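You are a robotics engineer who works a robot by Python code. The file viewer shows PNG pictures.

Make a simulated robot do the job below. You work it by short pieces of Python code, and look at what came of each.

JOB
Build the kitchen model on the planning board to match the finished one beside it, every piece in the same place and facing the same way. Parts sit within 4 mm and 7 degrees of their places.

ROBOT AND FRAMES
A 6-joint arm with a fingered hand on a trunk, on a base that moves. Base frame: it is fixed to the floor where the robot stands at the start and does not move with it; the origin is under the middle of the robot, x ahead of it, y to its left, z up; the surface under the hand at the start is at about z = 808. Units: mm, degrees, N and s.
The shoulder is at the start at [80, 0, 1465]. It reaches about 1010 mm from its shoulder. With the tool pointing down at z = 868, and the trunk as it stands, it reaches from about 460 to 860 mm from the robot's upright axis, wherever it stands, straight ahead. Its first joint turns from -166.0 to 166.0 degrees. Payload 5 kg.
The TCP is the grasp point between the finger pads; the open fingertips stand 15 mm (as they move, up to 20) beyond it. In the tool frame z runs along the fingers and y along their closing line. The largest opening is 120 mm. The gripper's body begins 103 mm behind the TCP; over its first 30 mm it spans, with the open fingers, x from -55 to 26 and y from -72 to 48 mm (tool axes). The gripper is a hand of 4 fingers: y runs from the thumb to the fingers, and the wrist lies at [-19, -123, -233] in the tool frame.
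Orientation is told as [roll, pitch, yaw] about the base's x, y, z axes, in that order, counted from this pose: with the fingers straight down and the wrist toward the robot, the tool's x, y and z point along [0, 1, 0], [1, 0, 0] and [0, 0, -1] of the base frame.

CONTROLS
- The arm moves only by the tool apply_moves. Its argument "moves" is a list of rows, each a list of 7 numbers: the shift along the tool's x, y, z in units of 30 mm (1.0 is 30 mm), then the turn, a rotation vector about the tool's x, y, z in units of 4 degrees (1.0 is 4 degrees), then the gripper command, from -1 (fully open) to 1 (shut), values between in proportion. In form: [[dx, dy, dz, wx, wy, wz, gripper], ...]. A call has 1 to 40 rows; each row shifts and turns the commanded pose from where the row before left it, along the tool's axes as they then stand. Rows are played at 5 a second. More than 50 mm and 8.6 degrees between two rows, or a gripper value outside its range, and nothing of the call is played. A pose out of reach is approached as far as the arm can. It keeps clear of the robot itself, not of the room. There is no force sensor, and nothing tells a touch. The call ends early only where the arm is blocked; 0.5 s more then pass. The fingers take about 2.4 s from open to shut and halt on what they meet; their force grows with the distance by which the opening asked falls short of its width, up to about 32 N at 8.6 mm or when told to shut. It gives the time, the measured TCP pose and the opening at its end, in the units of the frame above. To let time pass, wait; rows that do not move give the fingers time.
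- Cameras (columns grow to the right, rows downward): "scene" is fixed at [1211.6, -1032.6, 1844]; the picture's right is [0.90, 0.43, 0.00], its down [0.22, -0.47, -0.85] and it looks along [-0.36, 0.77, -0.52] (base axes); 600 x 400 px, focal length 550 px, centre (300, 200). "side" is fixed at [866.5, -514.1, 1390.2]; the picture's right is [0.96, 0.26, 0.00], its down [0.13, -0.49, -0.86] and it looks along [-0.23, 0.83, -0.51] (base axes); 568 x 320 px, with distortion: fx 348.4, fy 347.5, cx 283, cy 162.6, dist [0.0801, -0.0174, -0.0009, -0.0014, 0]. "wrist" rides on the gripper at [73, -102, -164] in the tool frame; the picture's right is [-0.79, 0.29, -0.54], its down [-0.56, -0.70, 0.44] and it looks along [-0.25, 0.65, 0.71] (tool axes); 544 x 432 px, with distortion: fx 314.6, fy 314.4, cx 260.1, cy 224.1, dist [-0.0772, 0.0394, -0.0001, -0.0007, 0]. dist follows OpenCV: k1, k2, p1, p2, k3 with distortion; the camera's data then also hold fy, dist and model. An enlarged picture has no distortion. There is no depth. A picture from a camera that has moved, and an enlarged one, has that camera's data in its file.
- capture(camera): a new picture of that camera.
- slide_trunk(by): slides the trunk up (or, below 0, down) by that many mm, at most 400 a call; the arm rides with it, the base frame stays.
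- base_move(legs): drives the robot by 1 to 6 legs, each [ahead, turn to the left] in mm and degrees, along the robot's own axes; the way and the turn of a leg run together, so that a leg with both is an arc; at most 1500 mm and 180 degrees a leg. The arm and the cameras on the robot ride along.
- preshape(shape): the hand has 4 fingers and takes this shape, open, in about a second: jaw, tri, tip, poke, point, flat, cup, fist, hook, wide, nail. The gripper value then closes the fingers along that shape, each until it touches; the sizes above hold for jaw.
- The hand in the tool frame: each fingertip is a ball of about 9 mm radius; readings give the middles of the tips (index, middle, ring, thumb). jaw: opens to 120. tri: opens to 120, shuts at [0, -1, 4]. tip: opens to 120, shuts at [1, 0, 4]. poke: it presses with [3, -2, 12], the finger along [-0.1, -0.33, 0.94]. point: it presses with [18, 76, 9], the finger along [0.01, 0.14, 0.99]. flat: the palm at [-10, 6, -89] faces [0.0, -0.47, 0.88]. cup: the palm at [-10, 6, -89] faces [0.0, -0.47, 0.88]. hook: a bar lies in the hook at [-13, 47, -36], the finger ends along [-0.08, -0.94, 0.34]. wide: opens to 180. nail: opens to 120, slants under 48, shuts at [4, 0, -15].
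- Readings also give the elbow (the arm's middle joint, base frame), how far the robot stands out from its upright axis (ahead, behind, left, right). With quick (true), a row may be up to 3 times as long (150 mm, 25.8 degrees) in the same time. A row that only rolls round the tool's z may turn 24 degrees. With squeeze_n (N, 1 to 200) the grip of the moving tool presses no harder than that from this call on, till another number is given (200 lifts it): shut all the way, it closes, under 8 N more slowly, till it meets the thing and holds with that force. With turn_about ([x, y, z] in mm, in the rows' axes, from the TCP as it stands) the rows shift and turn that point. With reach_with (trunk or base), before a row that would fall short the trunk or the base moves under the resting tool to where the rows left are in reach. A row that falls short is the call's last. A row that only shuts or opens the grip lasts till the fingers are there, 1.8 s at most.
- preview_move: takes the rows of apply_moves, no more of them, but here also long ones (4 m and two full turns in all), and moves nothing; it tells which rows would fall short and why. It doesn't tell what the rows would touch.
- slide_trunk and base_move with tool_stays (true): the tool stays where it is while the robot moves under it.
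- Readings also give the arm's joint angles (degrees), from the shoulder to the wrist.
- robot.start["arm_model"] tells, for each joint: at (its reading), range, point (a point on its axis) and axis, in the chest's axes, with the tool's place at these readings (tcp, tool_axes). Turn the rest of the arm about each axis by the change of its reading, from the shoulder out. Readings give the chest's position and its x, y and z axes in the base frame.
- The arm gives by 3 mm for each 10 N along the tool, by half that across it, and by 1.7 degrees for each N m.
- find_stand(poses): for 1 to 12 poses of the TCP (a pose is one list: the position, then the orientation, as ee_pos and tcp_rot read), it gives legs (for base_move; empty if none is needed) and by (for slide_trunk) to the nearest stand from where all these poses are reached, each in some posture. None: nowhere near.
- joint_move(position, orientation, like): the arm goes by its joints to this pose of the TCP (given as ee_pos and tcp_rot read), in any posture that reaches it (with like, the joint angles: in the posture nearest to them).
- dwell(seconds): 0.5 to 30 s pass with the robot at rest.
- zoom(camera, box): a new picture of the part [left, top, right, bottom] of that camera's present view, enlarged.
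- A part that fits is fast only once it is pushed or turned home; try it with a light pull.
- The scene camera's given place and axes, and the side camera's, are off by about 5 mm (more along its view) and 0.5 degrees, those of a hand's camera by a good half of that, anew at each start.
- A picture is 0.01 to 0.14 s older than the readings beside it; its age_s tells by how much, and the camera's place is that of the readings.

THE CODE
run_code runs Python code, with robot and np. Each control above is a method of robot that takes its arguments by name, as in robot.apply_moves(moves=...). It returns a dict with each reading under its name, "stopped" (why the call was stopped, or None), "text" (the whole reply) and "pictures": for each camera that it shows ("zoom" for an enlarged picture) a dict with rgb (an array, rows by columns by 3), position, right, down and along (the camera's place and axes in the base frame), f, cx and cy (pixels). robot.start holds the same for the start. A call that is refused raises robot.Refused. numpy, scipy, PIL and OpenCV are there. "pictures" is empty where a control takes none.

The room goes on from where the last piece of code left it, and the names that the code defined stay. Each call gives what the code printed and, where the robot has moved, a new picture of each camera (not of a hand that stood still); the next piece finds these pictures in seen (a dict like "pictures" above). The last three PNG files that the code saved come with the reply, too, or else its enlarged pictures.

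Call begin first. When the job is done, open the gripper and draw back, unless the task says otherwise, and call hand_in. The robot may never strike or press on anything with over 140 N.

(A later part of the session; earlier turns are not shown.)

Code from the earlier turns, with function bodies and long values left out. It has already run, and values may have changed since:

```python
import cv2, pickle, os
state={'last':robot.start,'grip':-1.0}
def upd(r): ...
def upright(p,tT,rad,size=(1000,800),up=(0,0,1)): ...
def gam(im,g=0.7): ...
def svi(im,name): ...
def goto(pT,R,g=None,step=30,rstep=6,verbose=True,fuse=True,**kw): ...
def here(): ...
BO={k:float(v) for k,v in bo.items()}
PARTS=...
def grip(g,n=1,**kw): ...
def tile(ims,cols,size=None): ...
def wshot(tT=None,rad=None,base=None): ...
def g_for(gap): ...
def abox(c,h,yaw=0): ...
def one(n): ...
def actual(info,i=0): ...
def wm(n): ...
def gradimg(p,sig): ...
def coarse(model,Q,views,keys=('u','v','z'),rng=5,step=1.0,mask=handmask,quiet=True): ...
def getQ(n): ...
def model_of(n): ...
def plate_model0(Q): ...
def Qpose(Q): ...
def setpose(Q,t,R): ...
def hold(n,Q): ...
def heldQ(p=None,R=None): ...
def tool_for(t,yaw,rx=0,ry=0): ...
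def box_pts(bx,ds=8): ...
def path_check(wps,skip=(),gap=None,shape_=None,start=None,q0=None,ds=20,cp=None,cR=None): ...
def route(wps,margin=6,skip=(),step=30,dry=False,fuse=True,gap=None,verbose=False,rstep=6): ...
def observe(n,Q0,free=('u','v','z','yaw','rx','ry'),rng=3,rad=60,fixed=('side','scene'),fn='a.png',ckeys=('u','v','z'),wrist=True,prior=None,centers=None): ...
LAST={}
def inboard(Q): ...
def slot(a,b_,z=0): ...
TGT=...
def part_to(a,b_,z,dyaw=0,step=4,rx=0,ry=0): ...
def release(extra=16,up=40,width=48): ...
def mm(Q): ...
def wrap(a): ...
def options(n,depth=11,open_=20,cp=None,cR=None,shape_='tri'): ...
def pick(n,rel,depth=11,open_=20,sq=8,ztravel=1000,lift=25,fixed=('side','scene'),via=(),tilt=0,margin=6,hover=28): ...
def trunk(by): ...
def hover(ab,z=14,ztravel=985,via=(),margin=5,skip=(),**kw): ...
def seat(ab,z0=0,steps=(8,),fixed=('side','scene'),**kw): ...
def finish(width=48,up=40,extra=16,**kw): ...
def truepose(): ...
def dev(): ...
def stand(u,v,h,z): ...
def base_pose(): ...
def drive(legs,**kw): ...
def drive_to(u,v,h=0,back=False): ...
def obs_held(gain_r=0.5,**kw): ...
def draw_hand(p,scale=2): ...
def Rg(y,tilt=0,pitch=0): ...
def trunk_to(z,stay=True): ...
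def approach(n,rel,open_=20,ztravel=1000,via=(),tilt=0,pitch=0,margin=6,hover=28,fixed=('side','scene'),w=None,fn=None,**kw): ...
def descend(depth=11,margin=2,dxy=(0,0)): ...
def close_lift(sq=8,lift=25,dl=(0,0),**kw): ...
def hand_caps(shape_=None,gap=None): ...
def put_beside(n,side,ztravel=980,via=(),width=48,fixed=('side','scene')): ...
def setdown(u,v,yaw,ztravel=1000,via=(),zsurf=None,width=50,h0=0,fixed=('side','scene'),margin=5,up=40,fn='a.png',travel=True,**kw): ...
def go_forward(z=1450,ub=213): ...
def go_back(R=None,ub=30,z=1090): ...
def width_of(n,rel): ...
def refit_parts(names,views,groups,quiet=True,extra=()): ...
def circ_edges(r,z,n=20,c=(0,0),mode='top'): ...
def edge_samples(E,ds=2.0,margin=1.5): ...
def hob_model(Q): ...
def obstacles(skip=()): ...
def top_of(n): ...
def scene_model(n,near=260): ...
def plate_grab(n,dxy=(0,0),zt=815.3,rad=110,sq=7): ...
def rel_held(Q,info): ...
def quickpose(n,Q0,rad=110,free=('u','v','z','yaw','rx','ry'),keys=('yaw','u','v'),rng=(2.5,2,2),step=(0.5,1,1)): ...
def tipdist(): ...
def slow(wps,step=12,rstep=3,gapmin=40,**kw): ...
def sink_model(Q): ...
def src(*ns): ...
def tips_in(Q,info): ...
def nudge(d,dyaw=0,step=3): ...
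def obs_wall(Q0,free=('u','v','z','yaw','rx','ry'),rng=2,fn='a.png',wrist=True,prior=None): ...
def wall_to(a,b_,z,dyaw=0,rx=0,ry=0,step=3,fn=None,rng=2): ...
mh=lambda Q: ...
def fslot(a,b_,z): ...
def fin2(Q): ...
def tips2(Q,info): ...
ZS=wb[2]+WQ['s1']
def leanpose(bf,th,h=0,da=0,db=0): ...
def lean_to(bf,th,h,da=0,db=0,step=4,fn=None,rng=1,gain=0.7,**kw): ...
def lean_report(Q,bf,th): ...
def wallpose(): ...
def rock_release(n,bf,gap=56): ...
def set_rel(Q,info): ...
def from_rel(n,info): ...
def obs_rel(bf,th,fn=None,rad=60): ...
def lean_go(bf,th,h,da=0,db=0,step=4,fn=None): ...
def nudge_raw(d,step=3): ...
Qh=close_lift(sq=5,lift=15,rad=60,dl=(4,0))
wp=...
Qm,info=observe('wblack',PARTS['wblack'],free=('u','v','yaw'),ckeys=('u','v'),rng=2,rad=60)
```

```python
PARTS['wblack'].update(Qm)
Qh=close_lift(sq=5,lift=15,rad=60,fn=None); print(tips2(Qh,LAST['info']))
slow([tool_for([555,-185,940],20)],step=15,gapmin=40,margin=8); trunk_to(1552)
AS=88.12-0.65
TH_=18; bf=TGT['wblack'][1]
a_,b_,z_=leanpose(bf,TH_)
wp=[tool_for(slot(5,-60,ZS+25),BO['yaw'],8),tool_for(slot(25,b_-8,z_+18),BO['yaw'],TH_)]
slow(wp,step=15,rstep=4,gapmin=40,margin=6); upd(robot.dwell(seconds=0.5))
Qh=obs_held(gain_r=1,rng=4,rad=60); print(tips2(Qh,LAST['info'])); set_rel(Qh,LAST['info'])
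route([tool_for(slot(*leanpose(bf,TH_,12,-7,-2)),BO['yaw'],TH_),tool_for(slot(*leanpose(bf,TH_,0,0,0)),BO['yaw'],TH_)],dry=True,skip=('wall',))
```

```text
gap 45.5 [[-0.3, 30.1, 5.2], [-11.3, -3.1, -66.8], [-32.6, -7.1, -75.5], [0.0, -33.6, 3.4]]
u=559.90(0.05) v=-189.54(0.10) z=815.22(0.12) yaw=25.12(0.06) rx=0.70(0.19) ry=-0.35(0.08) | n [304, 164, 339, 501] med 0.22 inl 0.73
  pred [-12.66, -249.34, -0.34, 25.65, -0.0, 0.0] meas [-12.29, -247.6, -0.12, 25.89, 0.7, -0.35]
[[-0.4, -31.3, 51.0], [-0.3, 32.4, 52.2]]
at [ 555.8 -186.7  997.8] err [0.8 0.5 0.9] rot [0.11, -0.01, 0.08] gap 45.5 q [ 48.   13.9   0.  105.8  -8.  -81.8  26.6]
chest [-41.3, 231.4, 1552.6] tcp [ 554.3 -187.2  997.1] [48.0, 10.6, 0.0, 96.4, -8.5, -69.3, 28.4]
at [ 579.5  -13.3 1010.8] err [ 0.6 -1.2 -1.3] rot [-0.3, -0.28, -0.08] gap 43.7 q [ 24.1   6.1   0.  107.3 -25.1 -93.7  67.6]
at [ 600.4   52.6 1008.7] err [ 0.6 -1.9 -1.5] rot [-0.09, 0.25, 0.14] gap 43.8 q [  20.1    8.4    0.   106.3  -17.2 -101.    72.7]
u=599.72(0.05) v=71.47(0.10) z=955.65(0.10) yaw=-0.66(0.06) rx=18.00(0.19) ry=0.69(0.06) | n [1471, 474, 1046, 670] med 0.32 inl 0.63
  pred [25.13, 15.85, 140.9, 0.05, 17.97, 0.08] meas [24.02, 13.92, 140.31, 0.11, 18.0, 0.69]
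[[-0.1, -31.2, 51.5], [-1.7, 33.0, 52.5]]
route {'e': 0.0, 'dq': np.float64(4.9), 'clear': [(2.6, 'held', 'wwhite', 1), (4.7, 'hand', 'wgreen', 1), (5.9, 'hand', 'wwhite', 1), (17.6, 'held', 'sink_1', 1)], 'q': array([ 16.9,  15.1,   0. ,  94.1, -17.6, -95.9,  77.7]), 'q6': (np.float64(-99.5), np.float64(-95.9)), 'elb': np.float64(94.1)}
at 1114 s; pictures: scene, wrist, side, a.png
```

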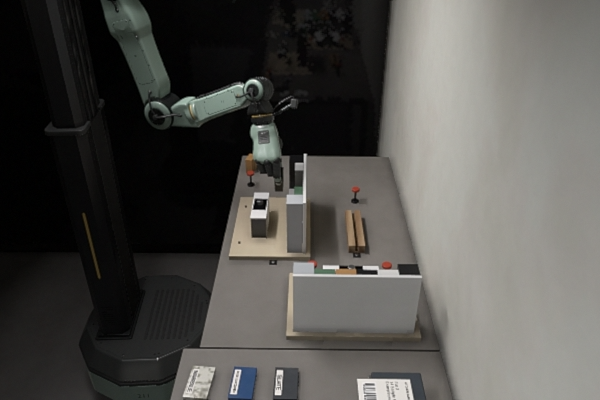

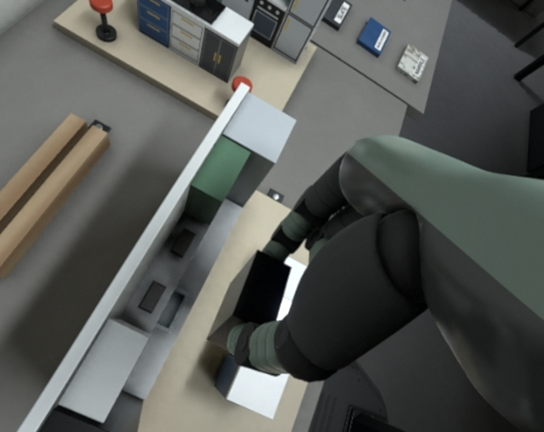

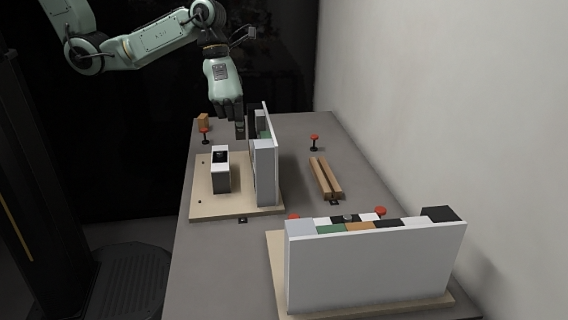

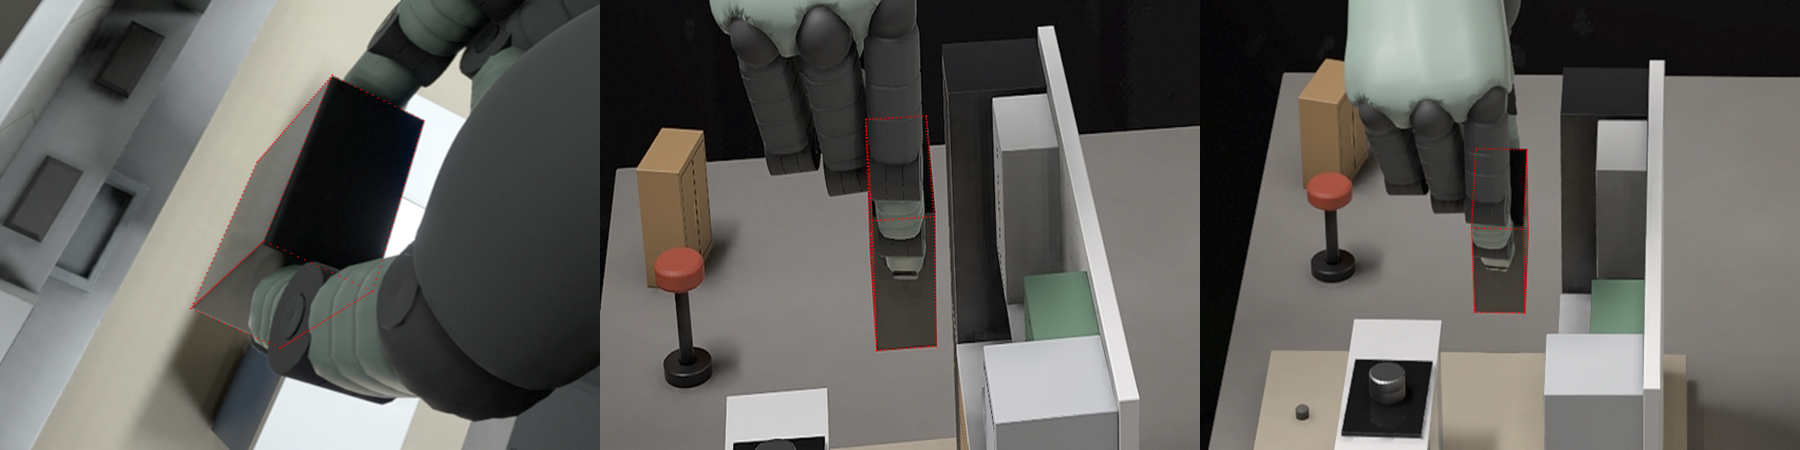

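```python
for n in ('wwhite','wgreen'):
    Q,info=observe(n,PARTS[n],rng=1,rad=60,fn=None,prior={'rx':0.3,'ry':0.5,'yaw':1}); print(n,inboard(Q)); PARTS[n].update(Q)
Qh=lean_go(bf,TH_,12,-7,-2,step=8)
Qh=lean_go(bf,TH_,6,-0.8,0,fn='a.png')
```

```text
u=664.08(0.14) v=132.93(0.17) z=932.36(0.10) yaw=-0.68(0.11) rx=-0.27(0.16) ry=-0.63(0.15) | n [1479, 620, 944, 520] med 0.31 inl 0.68
wwhite [87.55, 76.24, 117.02, 0.09, -0.27, -0.63]
u=661.73(0.10) v=-19.23(0.08) z=932.31(0.09) yaw=-0.65(0.13) rx=0.40(0.09) ry=0.36(0.11) | n [1472, 584, 930, 931] med 0.29 inl 0.71
wgreen [87.25, -75.93, 116.97, 0.12, 0.4, 0.36]
u=657.31(0.06) v=80.85(0.14) z=951.30(0.19) yaw=-0.91(0.06) rx=17.81(0.18) ry=-0.06(0.07) | n [1341, 645, 640, 482] med 0.31 inl 0.73
  by hand pose [81.49, 24.36, 136.25, -0.27, 18.04, -0.01]
   low edge off [-6.09, -0.14, 12.81] top a -6.08 tips [[-0.1, -31.2, 51.5], [-1.7, 33.0, 52.5]] gap 44.2
u=657.46(0.06) v=81.12(0.14) z=951.48(0.16) yaw=-0.97(0.06) rx=18.04(0.15) ry=-0.18(0.07) | n [1350, 646, 639, 475] med 0.32 inl 0.72
  by fit [81.63, 24.35, 136.14, -0.2, 18.04, -0.18]
   low edge off [-5.9, -0.15, 12.71] top a -6.07 tips [[-0.2, -31.2, 51.6], [-1.7, 32.9, 52.6]] gap 44.2
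u=662.74(0.18) v=81.23(0.21) z=946.66(0.31) yaw=-1.66(0.17) rx=17.91(0.20) ry=0.43(0.16) | n [1183, 531, 681, 500] med 0.32 inl 0.65
  by hand pose [86.37, 24.24, 130.27, -0.31, 18.01, 0.04]
   low edge off [-1.23, -0.27, 6.85] top a -1.16 tips [[-0.1, -31.2, 51.5], [0.8, 33.1, 52.6]] gap 44.3
u=662.45(0.15) v=81.06(0.17) z=945.79(0.26) yaw=-1.28(0.16) rx=17.93(0.16) ry=0.33(0.15) | n [1185, 532, 681, 498] med 0.32 inl 0.70
  by fit [86.61, 24.36, 130.45, -0.51, 17.93, 0.33]
   low edge off [-1.11, -0.16, 7.06] top a -0.69 tips [[-0.3, -31.4, 51.3], [0.2, 32.8, 52.6]] gap 44.3
at 1118 s; pictures: scene, wrist, side, a.png
```

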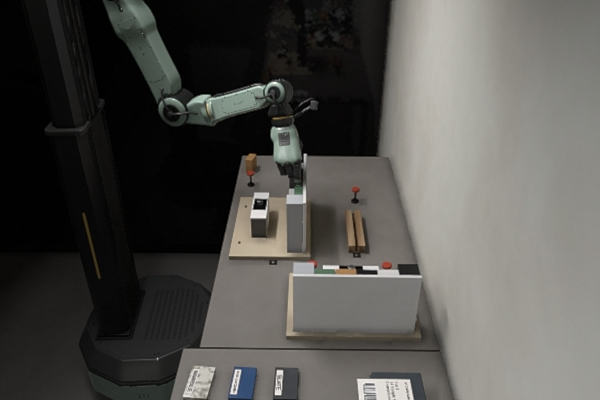

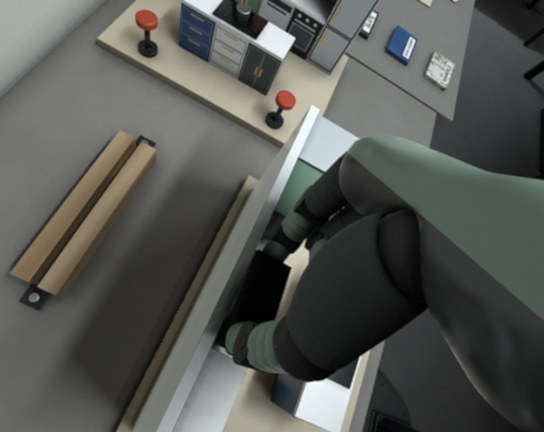

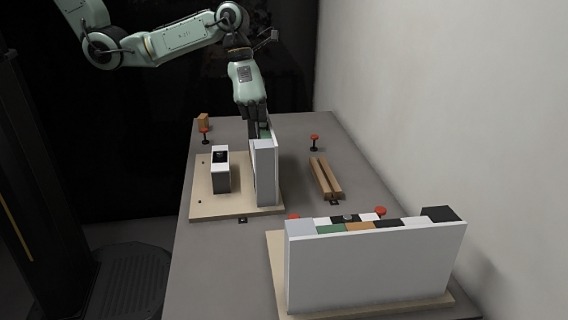

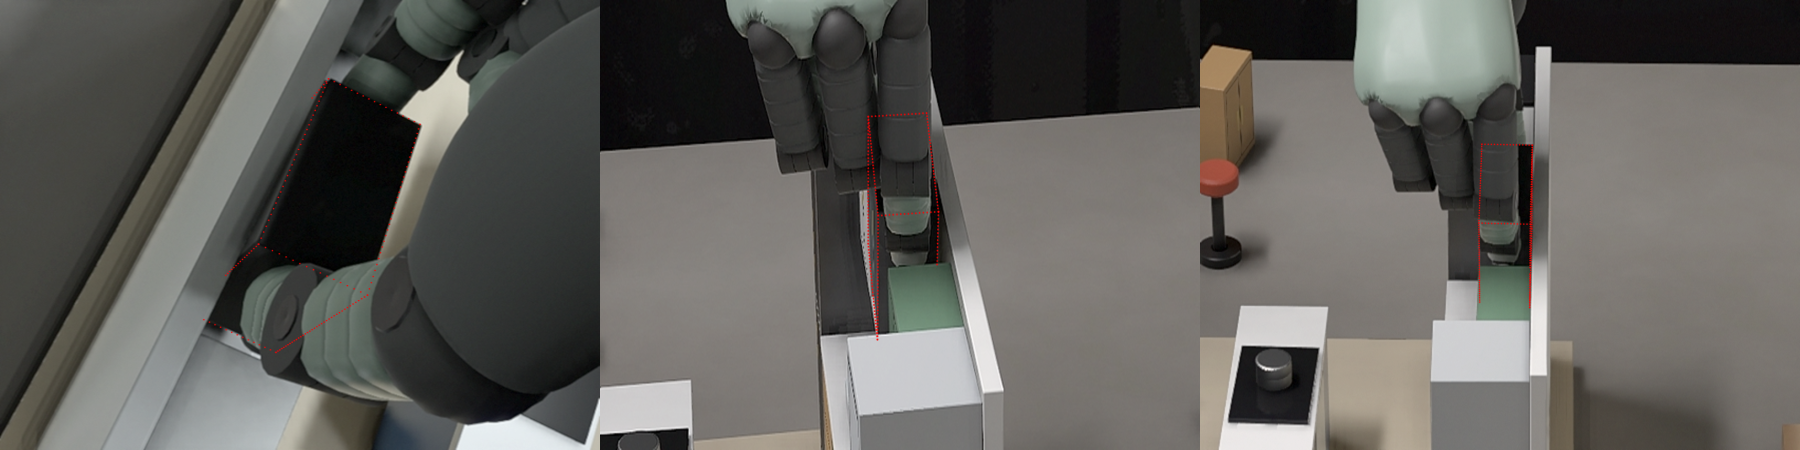

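```python
nudge([0.6,0.4,-6.0],dyaw=0.2,step=2)
Qh=obs_rel(bf,TH_,fn='c.png'); e=lean_report(Qh,bf,TH_)
if -0.6<e[1]<1.0 and -1.1<e[0]<0.9 and e[2]<2.2:
    Qn=rock_release('wblack',bf,gap=52); wallpose()
```

```text
u=662.68(0.18) v=81.44(0.21) z=941.27(0.39) yaw=-1.39(0.17) rx=17.84(0.21) ry=0.59(0.18) | n [1165, 526, 666, 520] med 0.33 inl 0.66
  by hand pose [86.08, 24.22, 123.64, 0.1, 18.0, 0.4]
   low edge off [-1.4, -0.29, 0.22] top a -0.97 tips [[-0.2, -31.6, 52.2], [0.0, 32.0, 51.5]] gap 44.2
u=662.23(0.18) v=80.59(0.18) z=939.00(0.32) yaw=-0.82(0.17) rx=17.97(0.18) ry=0.17(0.18) | n [1162, 519, 681, 531] med 0.31 inl 0.68
  by fit [86.4, 23.89, 123.66, -0.05, 17.97, 0.17]
   low edge off [-1.11, -0.62, 0.26] top a -0.92 tips [[-0.2, -31.4, 52.1], [-0.1, 32.3, 51.4]] gap 44.2
   low edge off [-1.11, -0.62, 0.26] top a -0.92 tips [[-0.2, -31.4, 52.1], [-0.1, 32.3, 51.4]] gap 44.2
at 1120 s; pictures: scene, wrist, side, c.png
```

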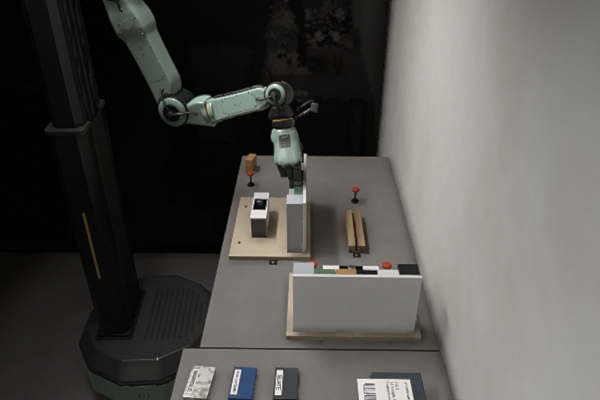

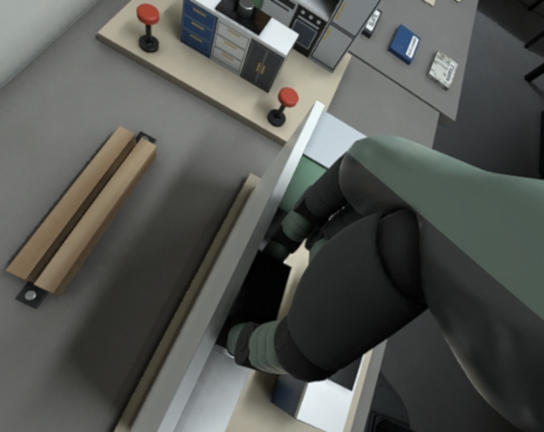

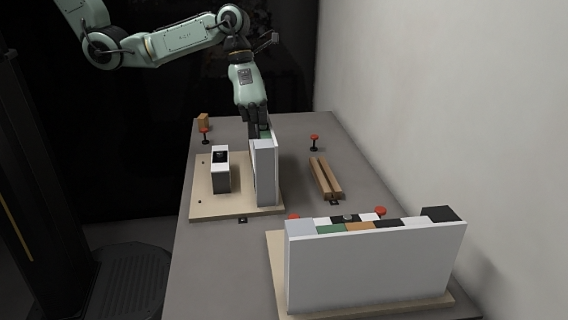

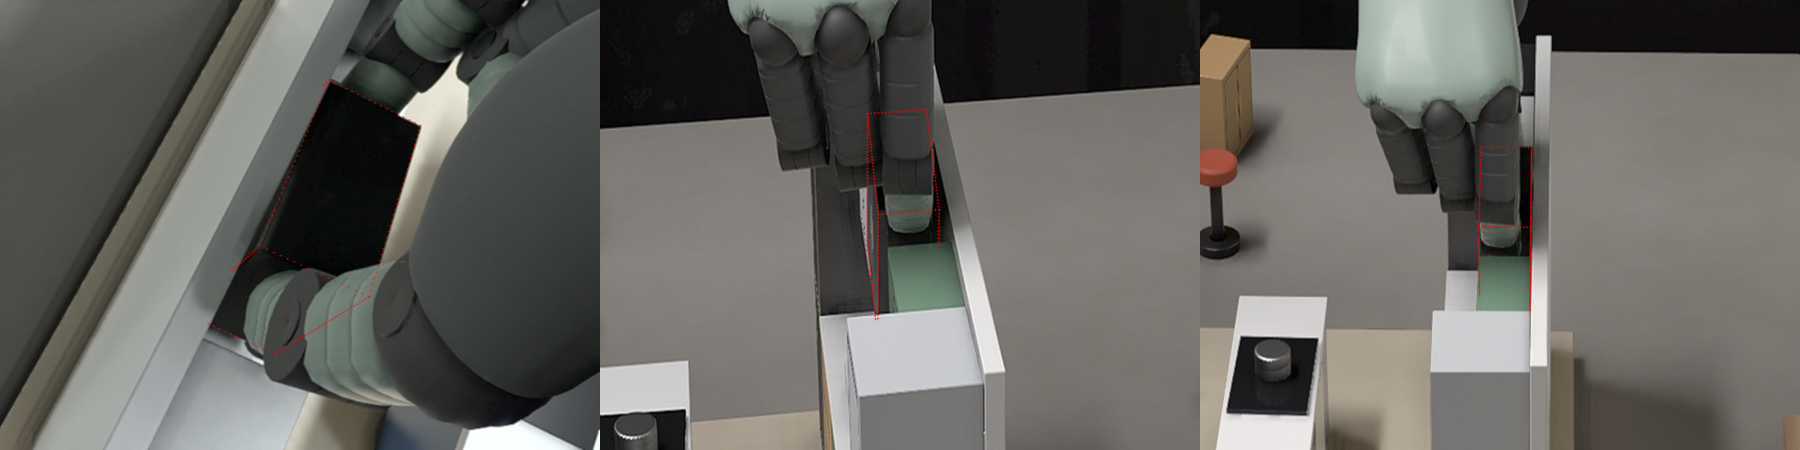

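```python
nudge([1.0,0.7,0.7],step=2)
Qh=obs_rel(bf,TH_,fn='c.png'); e=lean_report(Qh,bf,TH_)
if -0.6<e[1]<1.0 and -1.0<e[0]<0.9 and e[2]<2.2:
    Qn=rock_release('wblack',bf,gap=52); wallpose()
```

```text
u=663.15(0.20) v=81.74(0.26) z=940.54(0.39) yaw=-0.78(0.18) rx=18.06(0.18) ry=0.44(0.19) | n [1131, 508, 672, 516] med 0.32 inl 0.70
  by hand pose [87.04, 24.29, 123.63, 0.11, 18.0, 0.39]
   low edge off [-0.44, -0.22, 0.21] top a -0.01 tips [[-0.2, -31.6, 52.2], [0.0, 32.0, 51.5]] gap 44.2
u=663.05(0.20) v=81.34(0.23) z=939.36(0.31) yaw=-0.90(0.20) rx=18.00(0.16) ry=0.32(0.19) | n [1137, 509, 669, 521] med 0.33 inl 0.71
  by fit [87.21, 24.64, 124.01, -0.13, 18.0, 0.32]
   low edge off [-0.36, 0.13, 0.6] top a 0.01 tips [[-0.1, -32.4, 51.8], [-0.2, 31.3, 51.1]] gap 44.2
   low edge off [-0.36, 0.13, 0.6] top a 0.01 tips [[-0.1, -32.4, 51.8], [-0.2, 31.3, 51.1]] gap 44.2
at [ 655.5   63.2 1043.7] err [0.7 0.3 0.9] rot [0.07, 0.2, -0.25] gap 52.2 q [  17.1   16.3    0.   101.2  -18.  -104.1   74.7]
u=662.76(0.21) v=81.79(0.57) z=931.36(0.22) yaw=-1.24(0.15) rx=-1.37(0.54) ry=0.13(0.22) | n [1483, 624, 929, 558] med 0.36 inl 0.61
[86.91, 25.1, 116.02, -0.47, -1.37, 0.13] target 87.47 25.73 115.69
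u=681.72(0.08) yaw=-0.86(0.02) ry=-0.26(0.02) | n [345, 162, 307, 3, 3, 3] med 0.20 inl 0.77
at 1126 s; pictures: scene, wrist, side, c.png, b.png, a.png
```

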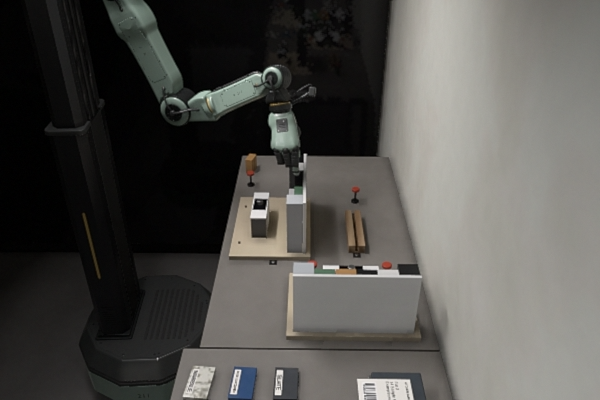

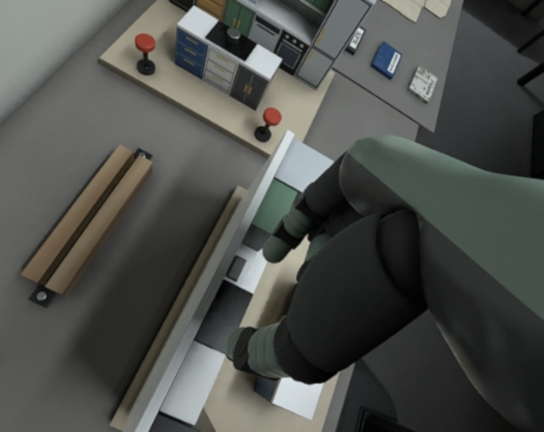

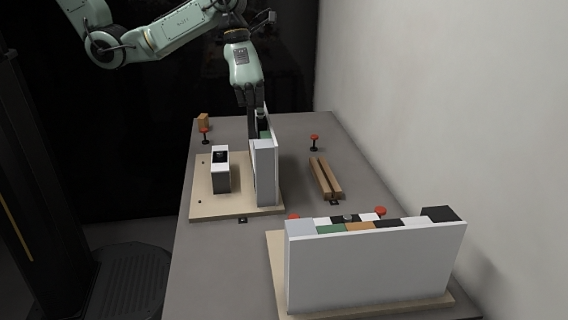

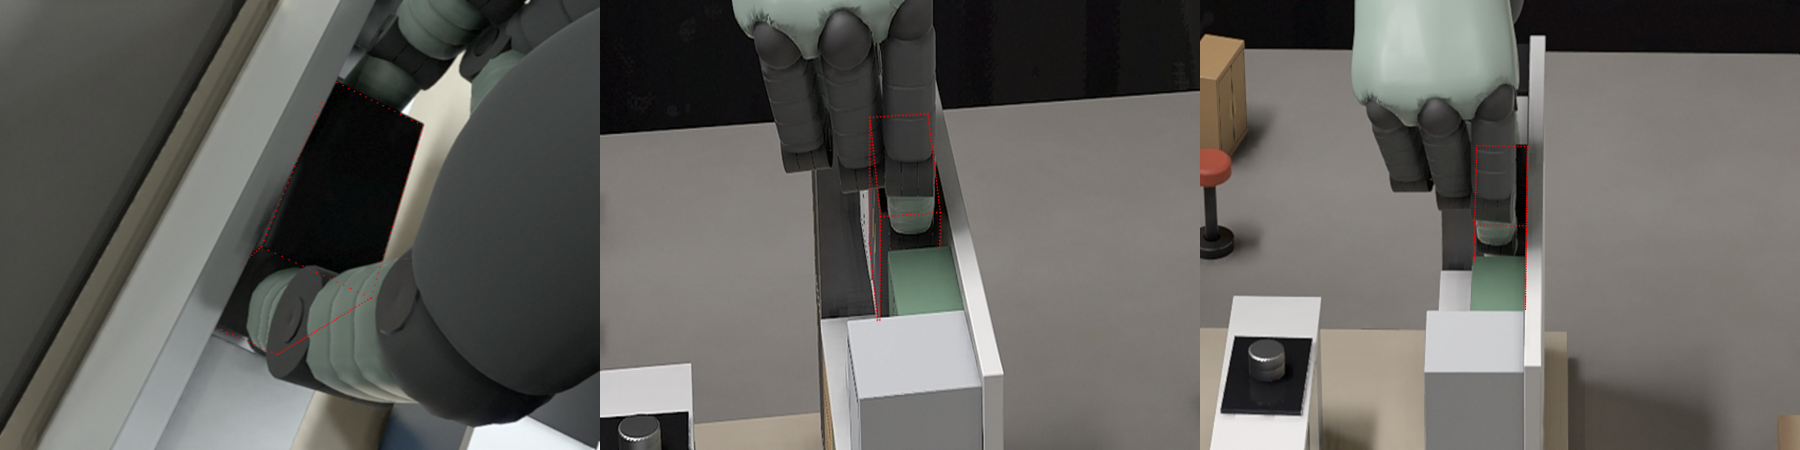

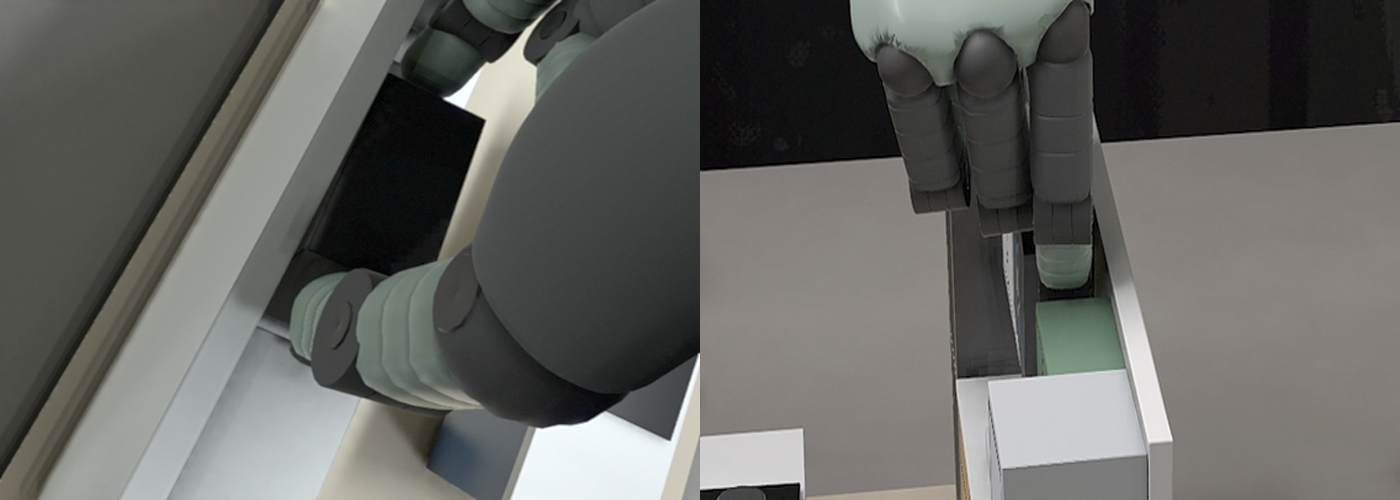

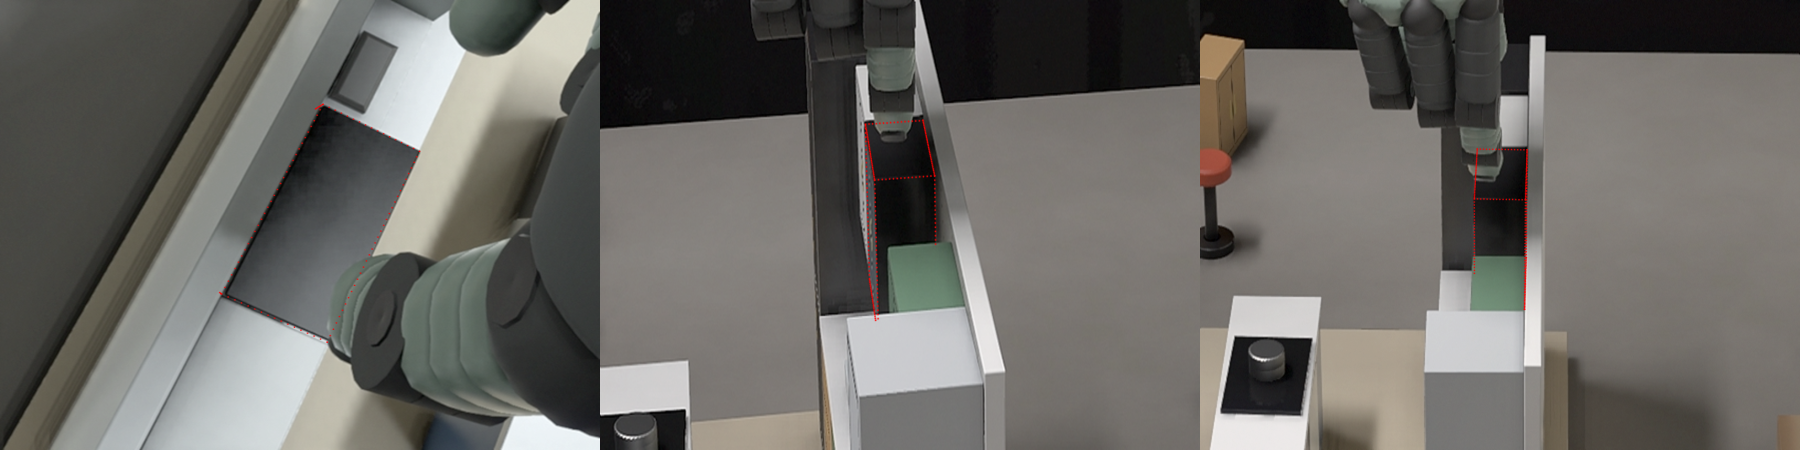

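```python
PARTS['wblack'].update(Qn); PARTS['wblack'].update(rx=0,ry=0,v=Qn['v']+1,z=BO['z']+116.8)
route([([560,0,1040],Rg(-60,5,0)),([540,-80,1000],Rg(0,0,-12))]); upd(robot.dwell(seconds=0.5))
b=wshot(); tt=slot(75,-25,145); z=wshot(tt,60,b)
svi(gam(upright(z,tt,50,(1400,900))['rgb']),'b.png')
for n in ('wblack','wgreen','wwhite'):
    Q,info=observe(n,PARTS[n],rng=1,rad=60,fn='a.png' if n=='wblack' else None); print(n,inboard(Q)); PARTS[n].update(Q)
```

```text
at [ 541.5  -78.9 1000.4] err [1.5 1.1 0.4] rot [0.1, -0.2, 0.12] gap 52.2 q [ 57.8   3.4   0.  102.2  39.9 -76.1 -54.4]
u=662.58(0.10) v=82.84(0.05) z=932.16(0.06) yaw=-0.56(0.09) rx=-0.03(0.06) ry=-0.30(0.12) | n [2813, 825, 1140, 546] med 0.33 inl 0.62
wblack [86.72, 26.14, 116.82, 0.21, -0.03, -0.3]
u=661.01(0.10) v=-19.42(0.10) z=932.08(0.06) yaw=-0.64(0.20) rx=0.22(0.13) ry=0.40(0.09) | n [2818, 774, 983, 813] med 0.31 inl 0.68
wgreen [86.53, -76.13, 116.74, 0.13, 0.22, 0.4]
u=664.00(0.14) v=133.11(0.09) z=932.43(0.06) yaw=-0.92(0.10) rx=0.10(0.08) ry=-0.56(0.12) | n [2805, 842, 1033, 391] med 0.33 inl 0.66
wwhite [87.47, 76.43, 117.09, -0.15, 0.1, -0.56]
at 1131 s; pictures: scene, wrist, side, b.png, a.png
```

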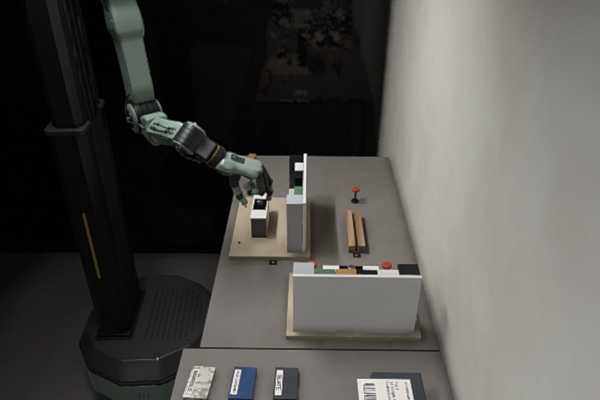

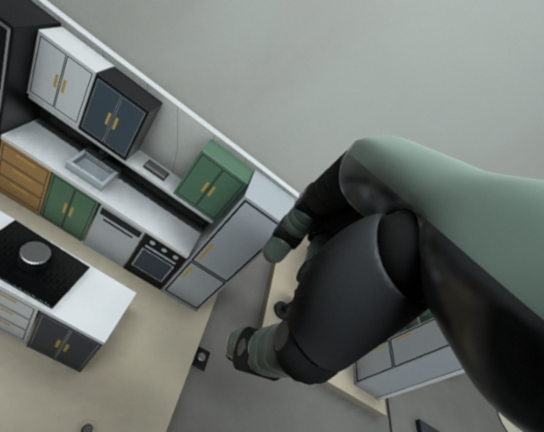

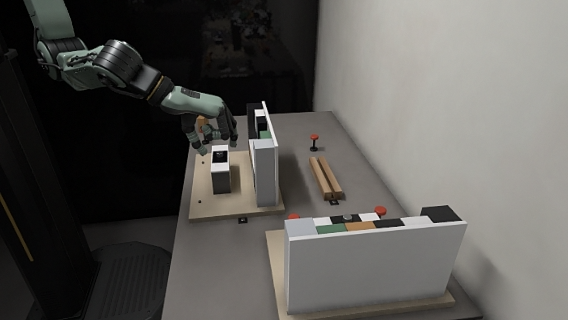

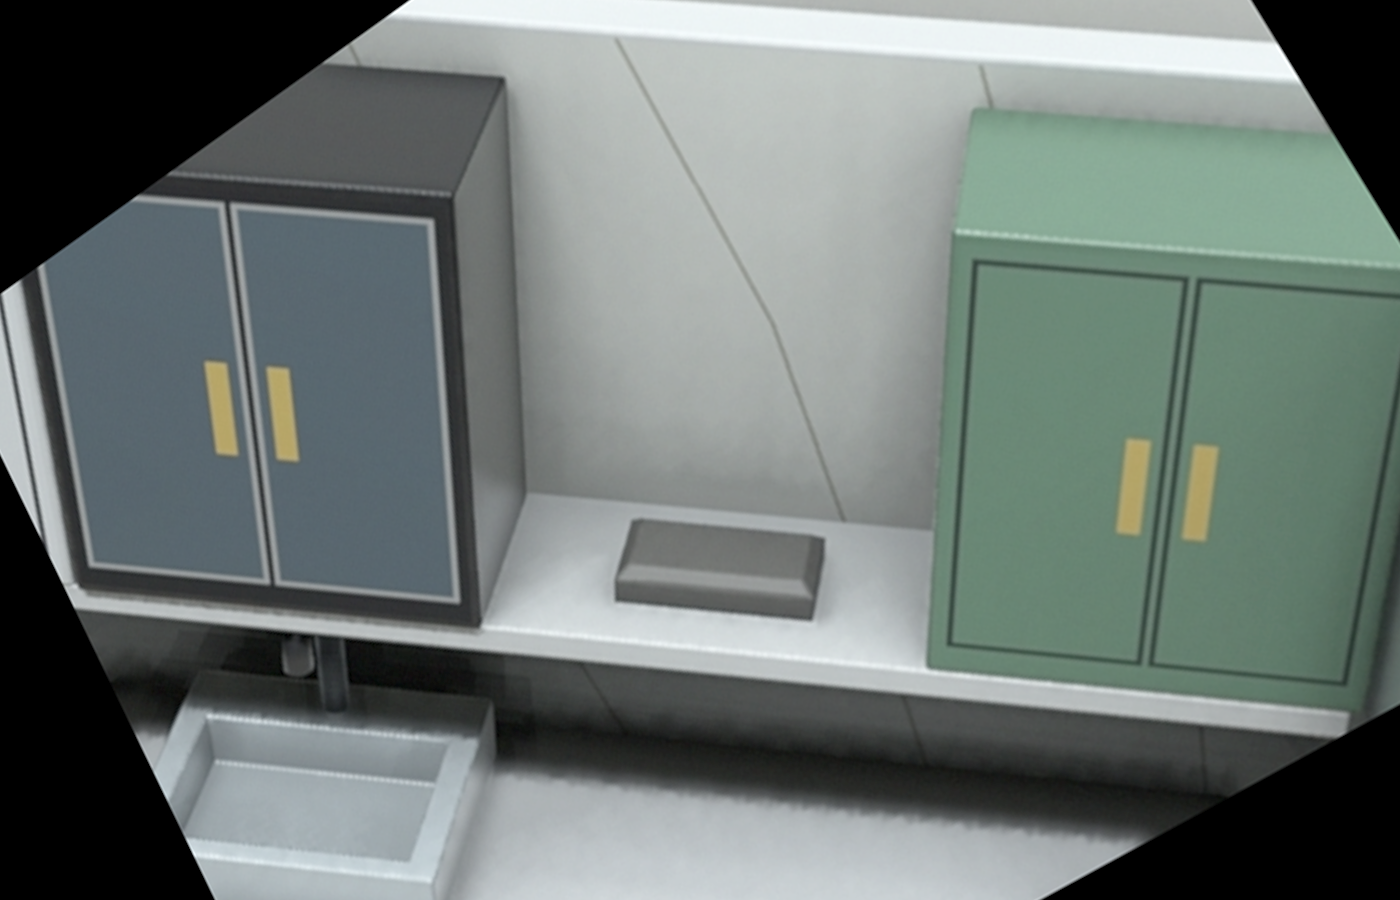

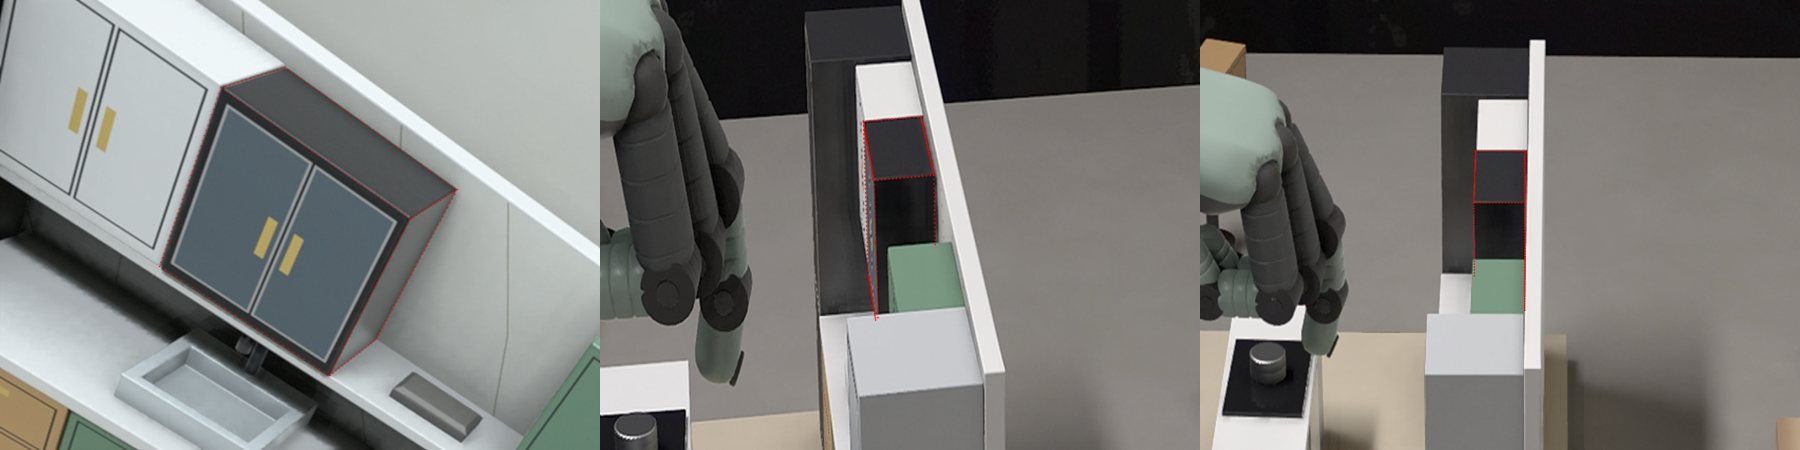

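```python
grip(g_for(66))
route([([520,100,1010],Rg(10,0,0)),([490,400,960],Rg(55,10,0))])
approach('worange',-90,open_=16,ztravel=930,tilt=10,pitch=-1,margin=6,hover=25,rad=60,fn='b.png')
descend(depth=-0.3,margin=2); upd(robot.dwell(seconds=0.5))
Qm,info=observe('worange',PARTS['worange'],free=('u','v','yaw'),ckeys=('u','v'),rng=2,rad=60); print(tips2(Qm,info))
```

```text
at [490.5 401.2 961.3] err [0.5 1.2 1.3] rot [-0.06, -0.08, 0.1] gap 64.9 q [ -3.6  -6.6   0.  110.3  33.  -84.3 -42.9]
at [473.6 454.6 884.5] err [-1.5  1.6  1. ] rot [0.15, 0.16, -0.17] gap 64.9 q [-10.6  -2.    0.   92.5  38.  -80.  -60.3]
u=475.32(0.05) v=453.60(0.19) yaw=163.25(0.08) | n [178, 178, 206, 228] med 0.24 inl 0.80
moved by [ 0.2  0.5 -0.6] off [-2.   1.9  1.4]
at [476.7 454.6 858.8] err [-0.8  1.5  0.8] rot [0.15, 0.16, 0.06] gap 64.9 q [-10.6  -1.3   0.   87.2  38.5 -76.  -62.9]
u=475.35(0.06) v=453.46(0.28) yaw=163.12(0.09) | n [179, 180, 170, 207] med 0.27 inl 0.72
[[0.8, -43.7, 53.0], [-0.3, 43.1, 53.1]]
at 1141 s; pictures: scene, wrist, side, b.png, a.png
```

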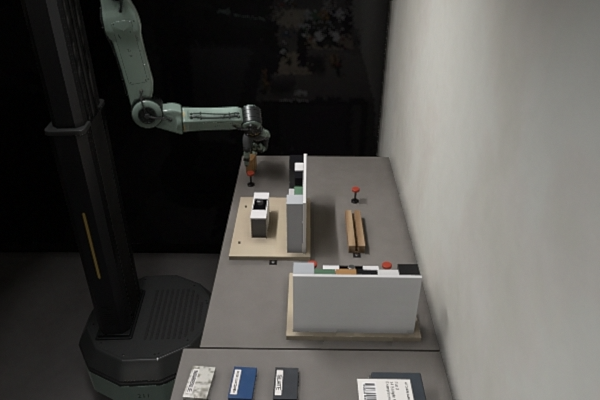

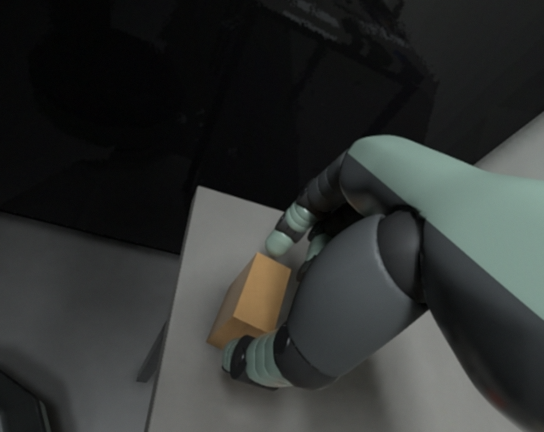

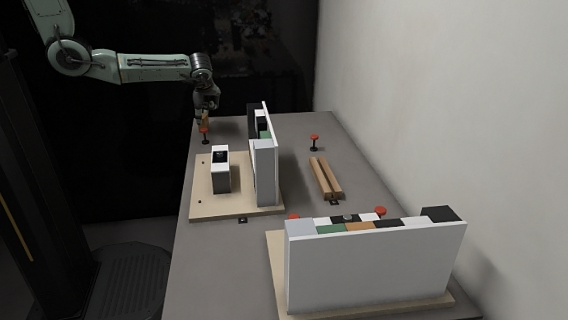

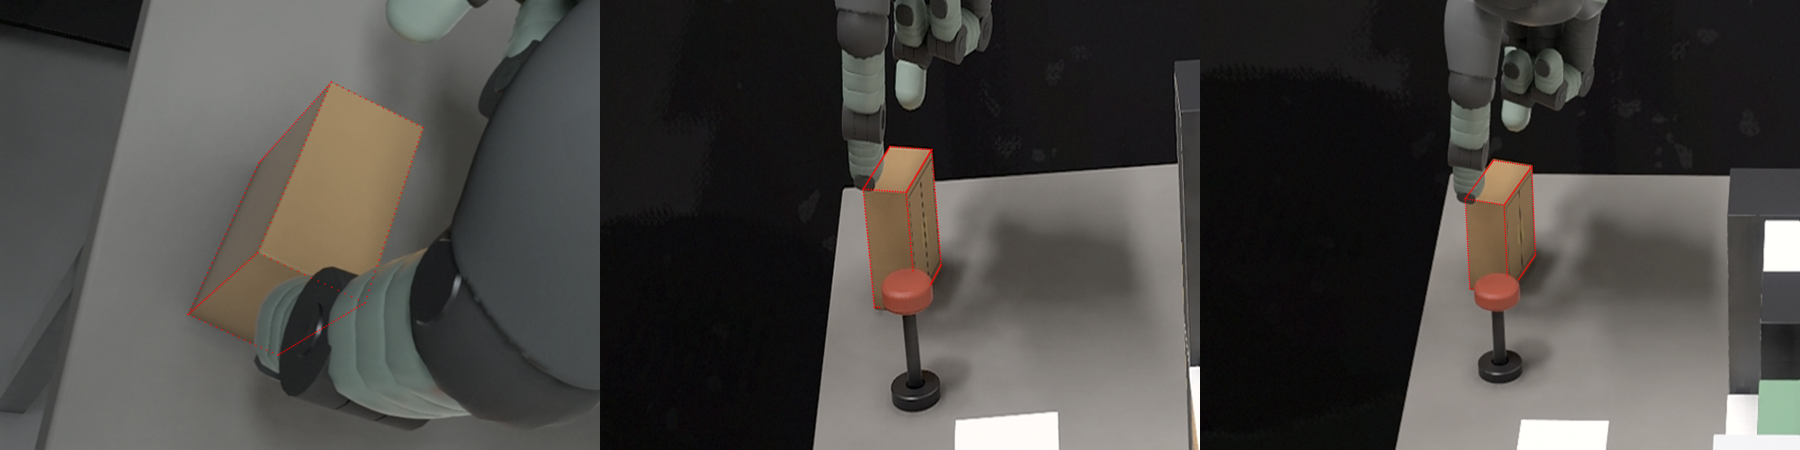

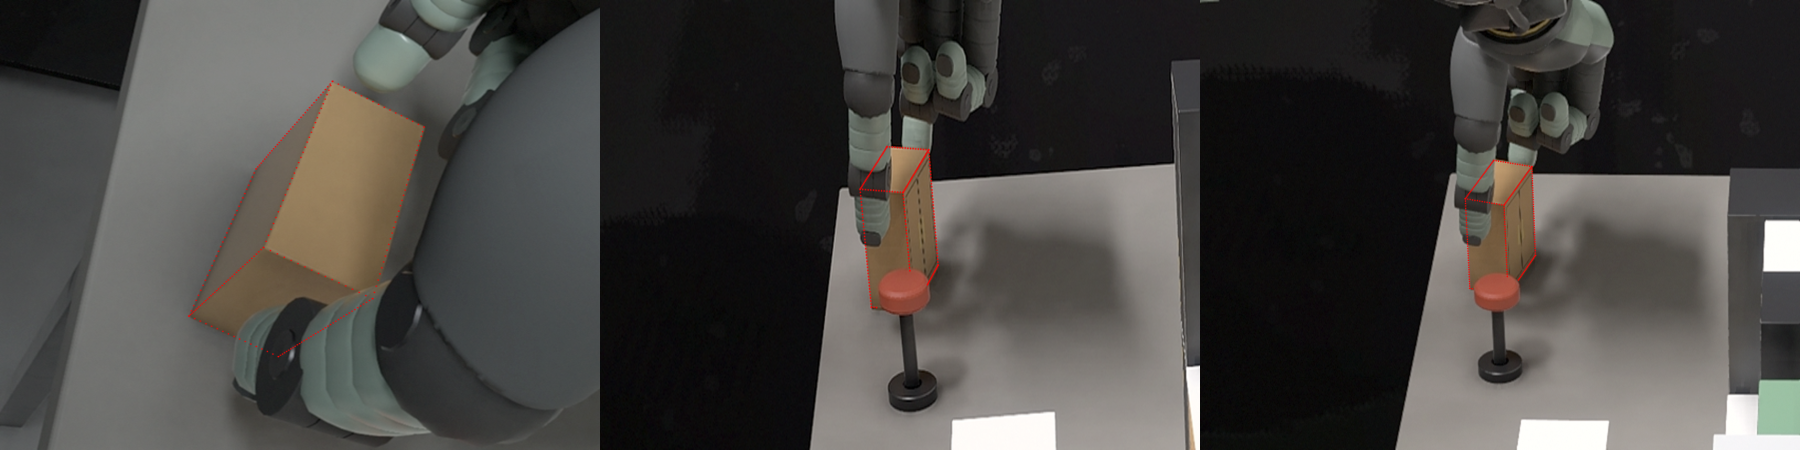

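```python
PARTS['worange'].update(Qm)
p_,R_=here(); goto(p_+[0,0,1.8],R_,fuse=False); upd(robot.dwell(seconds=0.5))
Qm,info=observe('worange',PARTS['worange'],free=('u','v','yaw'),rng=0,rad=60,fn=None); print(tips2(Qm,info))
Qh=close_lift(sq=5,lift=10,rad=60,fn=None); print(tips2(Qh,LAST['info']))
upd(robot.dwell(seconds=3)); Qh=obs_held(gain_r=1,rng=1,rad=60); print(tips2(Qh,LAST['info']),state['last']['finger_gap'])
```

```text
at [476.1 453.7 859.9] err [-1.4  0.5  0.1] rot [0.1, -0.03, -0.05] gap 64.9 q [-10.6  -1.4   0.   87.7  38.4 -76.2 -62.7]
u=475.33(0.05) v=453.38(0.27) yaw=163.14(0.09) | n [179, 181, 172, 209] med 0.28 inl 0.71
[[0.8, -43.8, 54.6], [-0.3, 43.0, 54.6]]
gap 42.7 [[0.0, 30.9, 5.3], [-10.8, -2.7, -67.4], [-33.0, -6.8, -75.3], [0.2, -34.2, 4.2]]
u=475.33(0.08) v=451.89(0.55) z=810.66(0.28) yaw=162.75(0.08) rx=0.26(0.18) ry=-0.27(0.09) | n [170, 164, 191, 225] med 0.20 inl 0.80
  pred [-105.65, 393.58, -5.34, 163.89, 0.0, 0.0] meas [-105.47, 392.64, -4.68, 163.51, 0.26, -0.27]
[[0.8, -32.8, 54.2], [0.2, 32.3, 53.8]]
u=475.59(0.08) v=451.46(0.55) z=809.50(0.31) yaw=163.15(0.08) rx=0.19(0.17) ry=-0.20(0.09) | n [169, 158, 188, 200] med 0.17 inl 0.84
  pred [-105.47, 392.64, -4.68, 163.51, 0.26, -0.27] meas [-105.2, 392.21, -5.84, 163.92, 0.19, -0.2]
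[[0.9, -32.7, 54.5], [0.1, 32.6, 54.8]] 42.2
at 1149 s; pictures: scene, wrist, side, a.png
```

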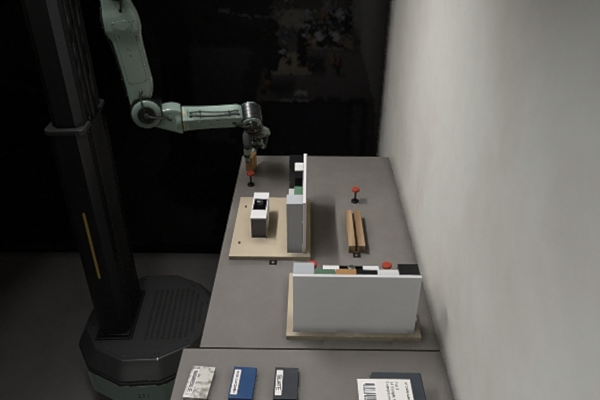

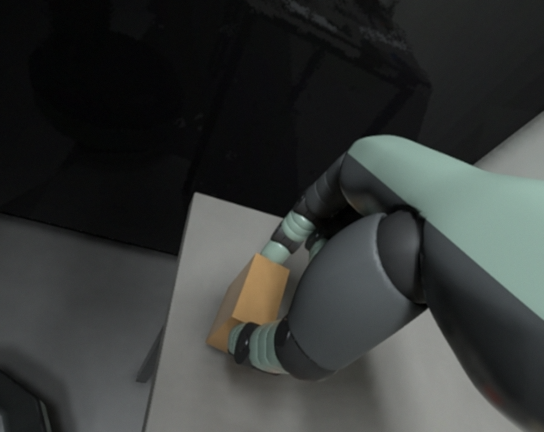

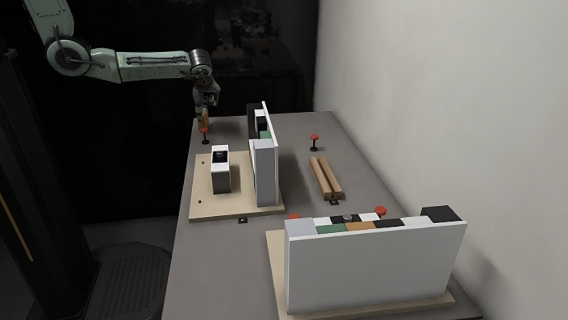

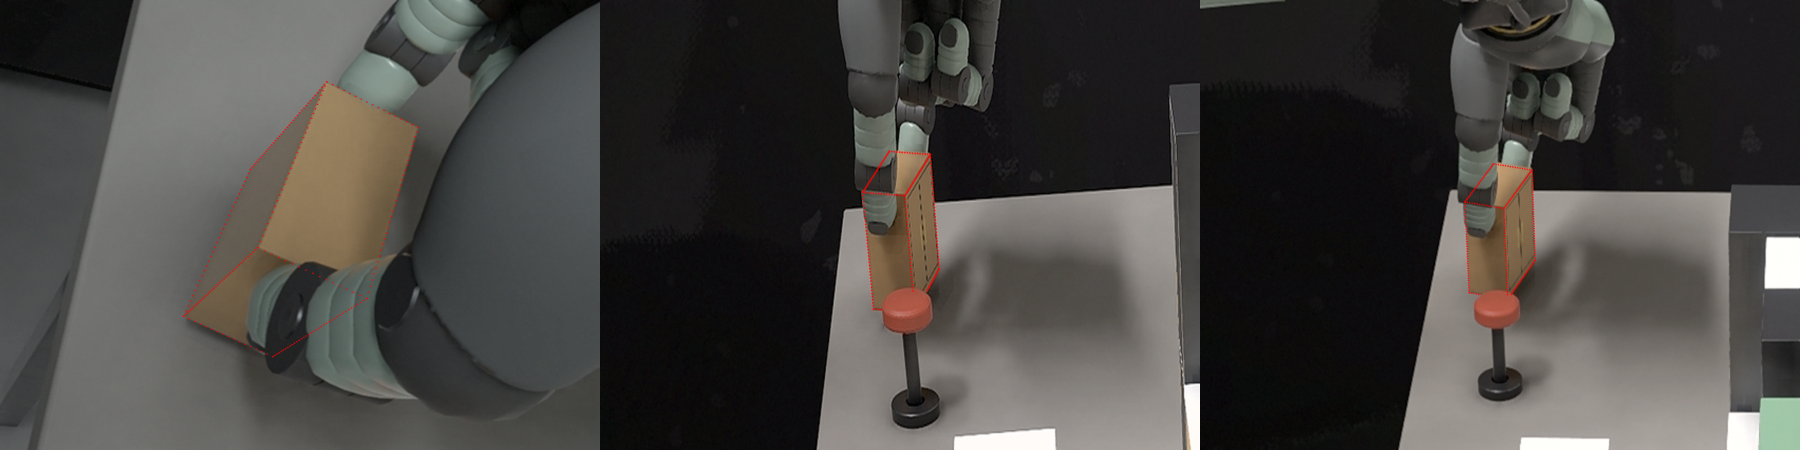

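```python
def inhand_px():
    r=robot.zoom(camera='wrist',box=[190,235,340,355]); return r['pictures']['zoom']['rgb']
i0=inhand_px(); upd(robot.dwell(seconds=10)); i1=inhand_px()
g=lambda i:cv2.cvtColor(np.asarray(i).astype(np.uint8),cv2.COLOR_RGB2GRAY).astype(np.float32)
svi(tile([i0,i1,np.clip(128+3*(i1.astype(int)-i0.astype(int)),0,255).astype(np.uint8)],3,(600,480)),'b.png')
Qh=obs_held(gain_r=1,rng=1,rad=60,fn=None); print(tips2(Qh,LAST['info']),state['last']['finger_gap'])
```

```text
u=475.64(0.08) v=452.33(0.56) z=809.55(0.29) yaw=163.21(0.08) rx=-0.57(0.17) ry=-0.39(0.08) | n [167, 158, 182, 211] med 0.19 inl 0.82
  pred [-105.2, 392.21, -5.84, 163.92, 0.19, -0.2] meas [-105.17, 393.09, -5.8, 163.98, -0.57, -0.39]
[[0.9, -31.8, 55.3], [0.2, 32.8, 54.5]] 45.3
at 1159 s; pictures: scene, wrist, side, b.png
```

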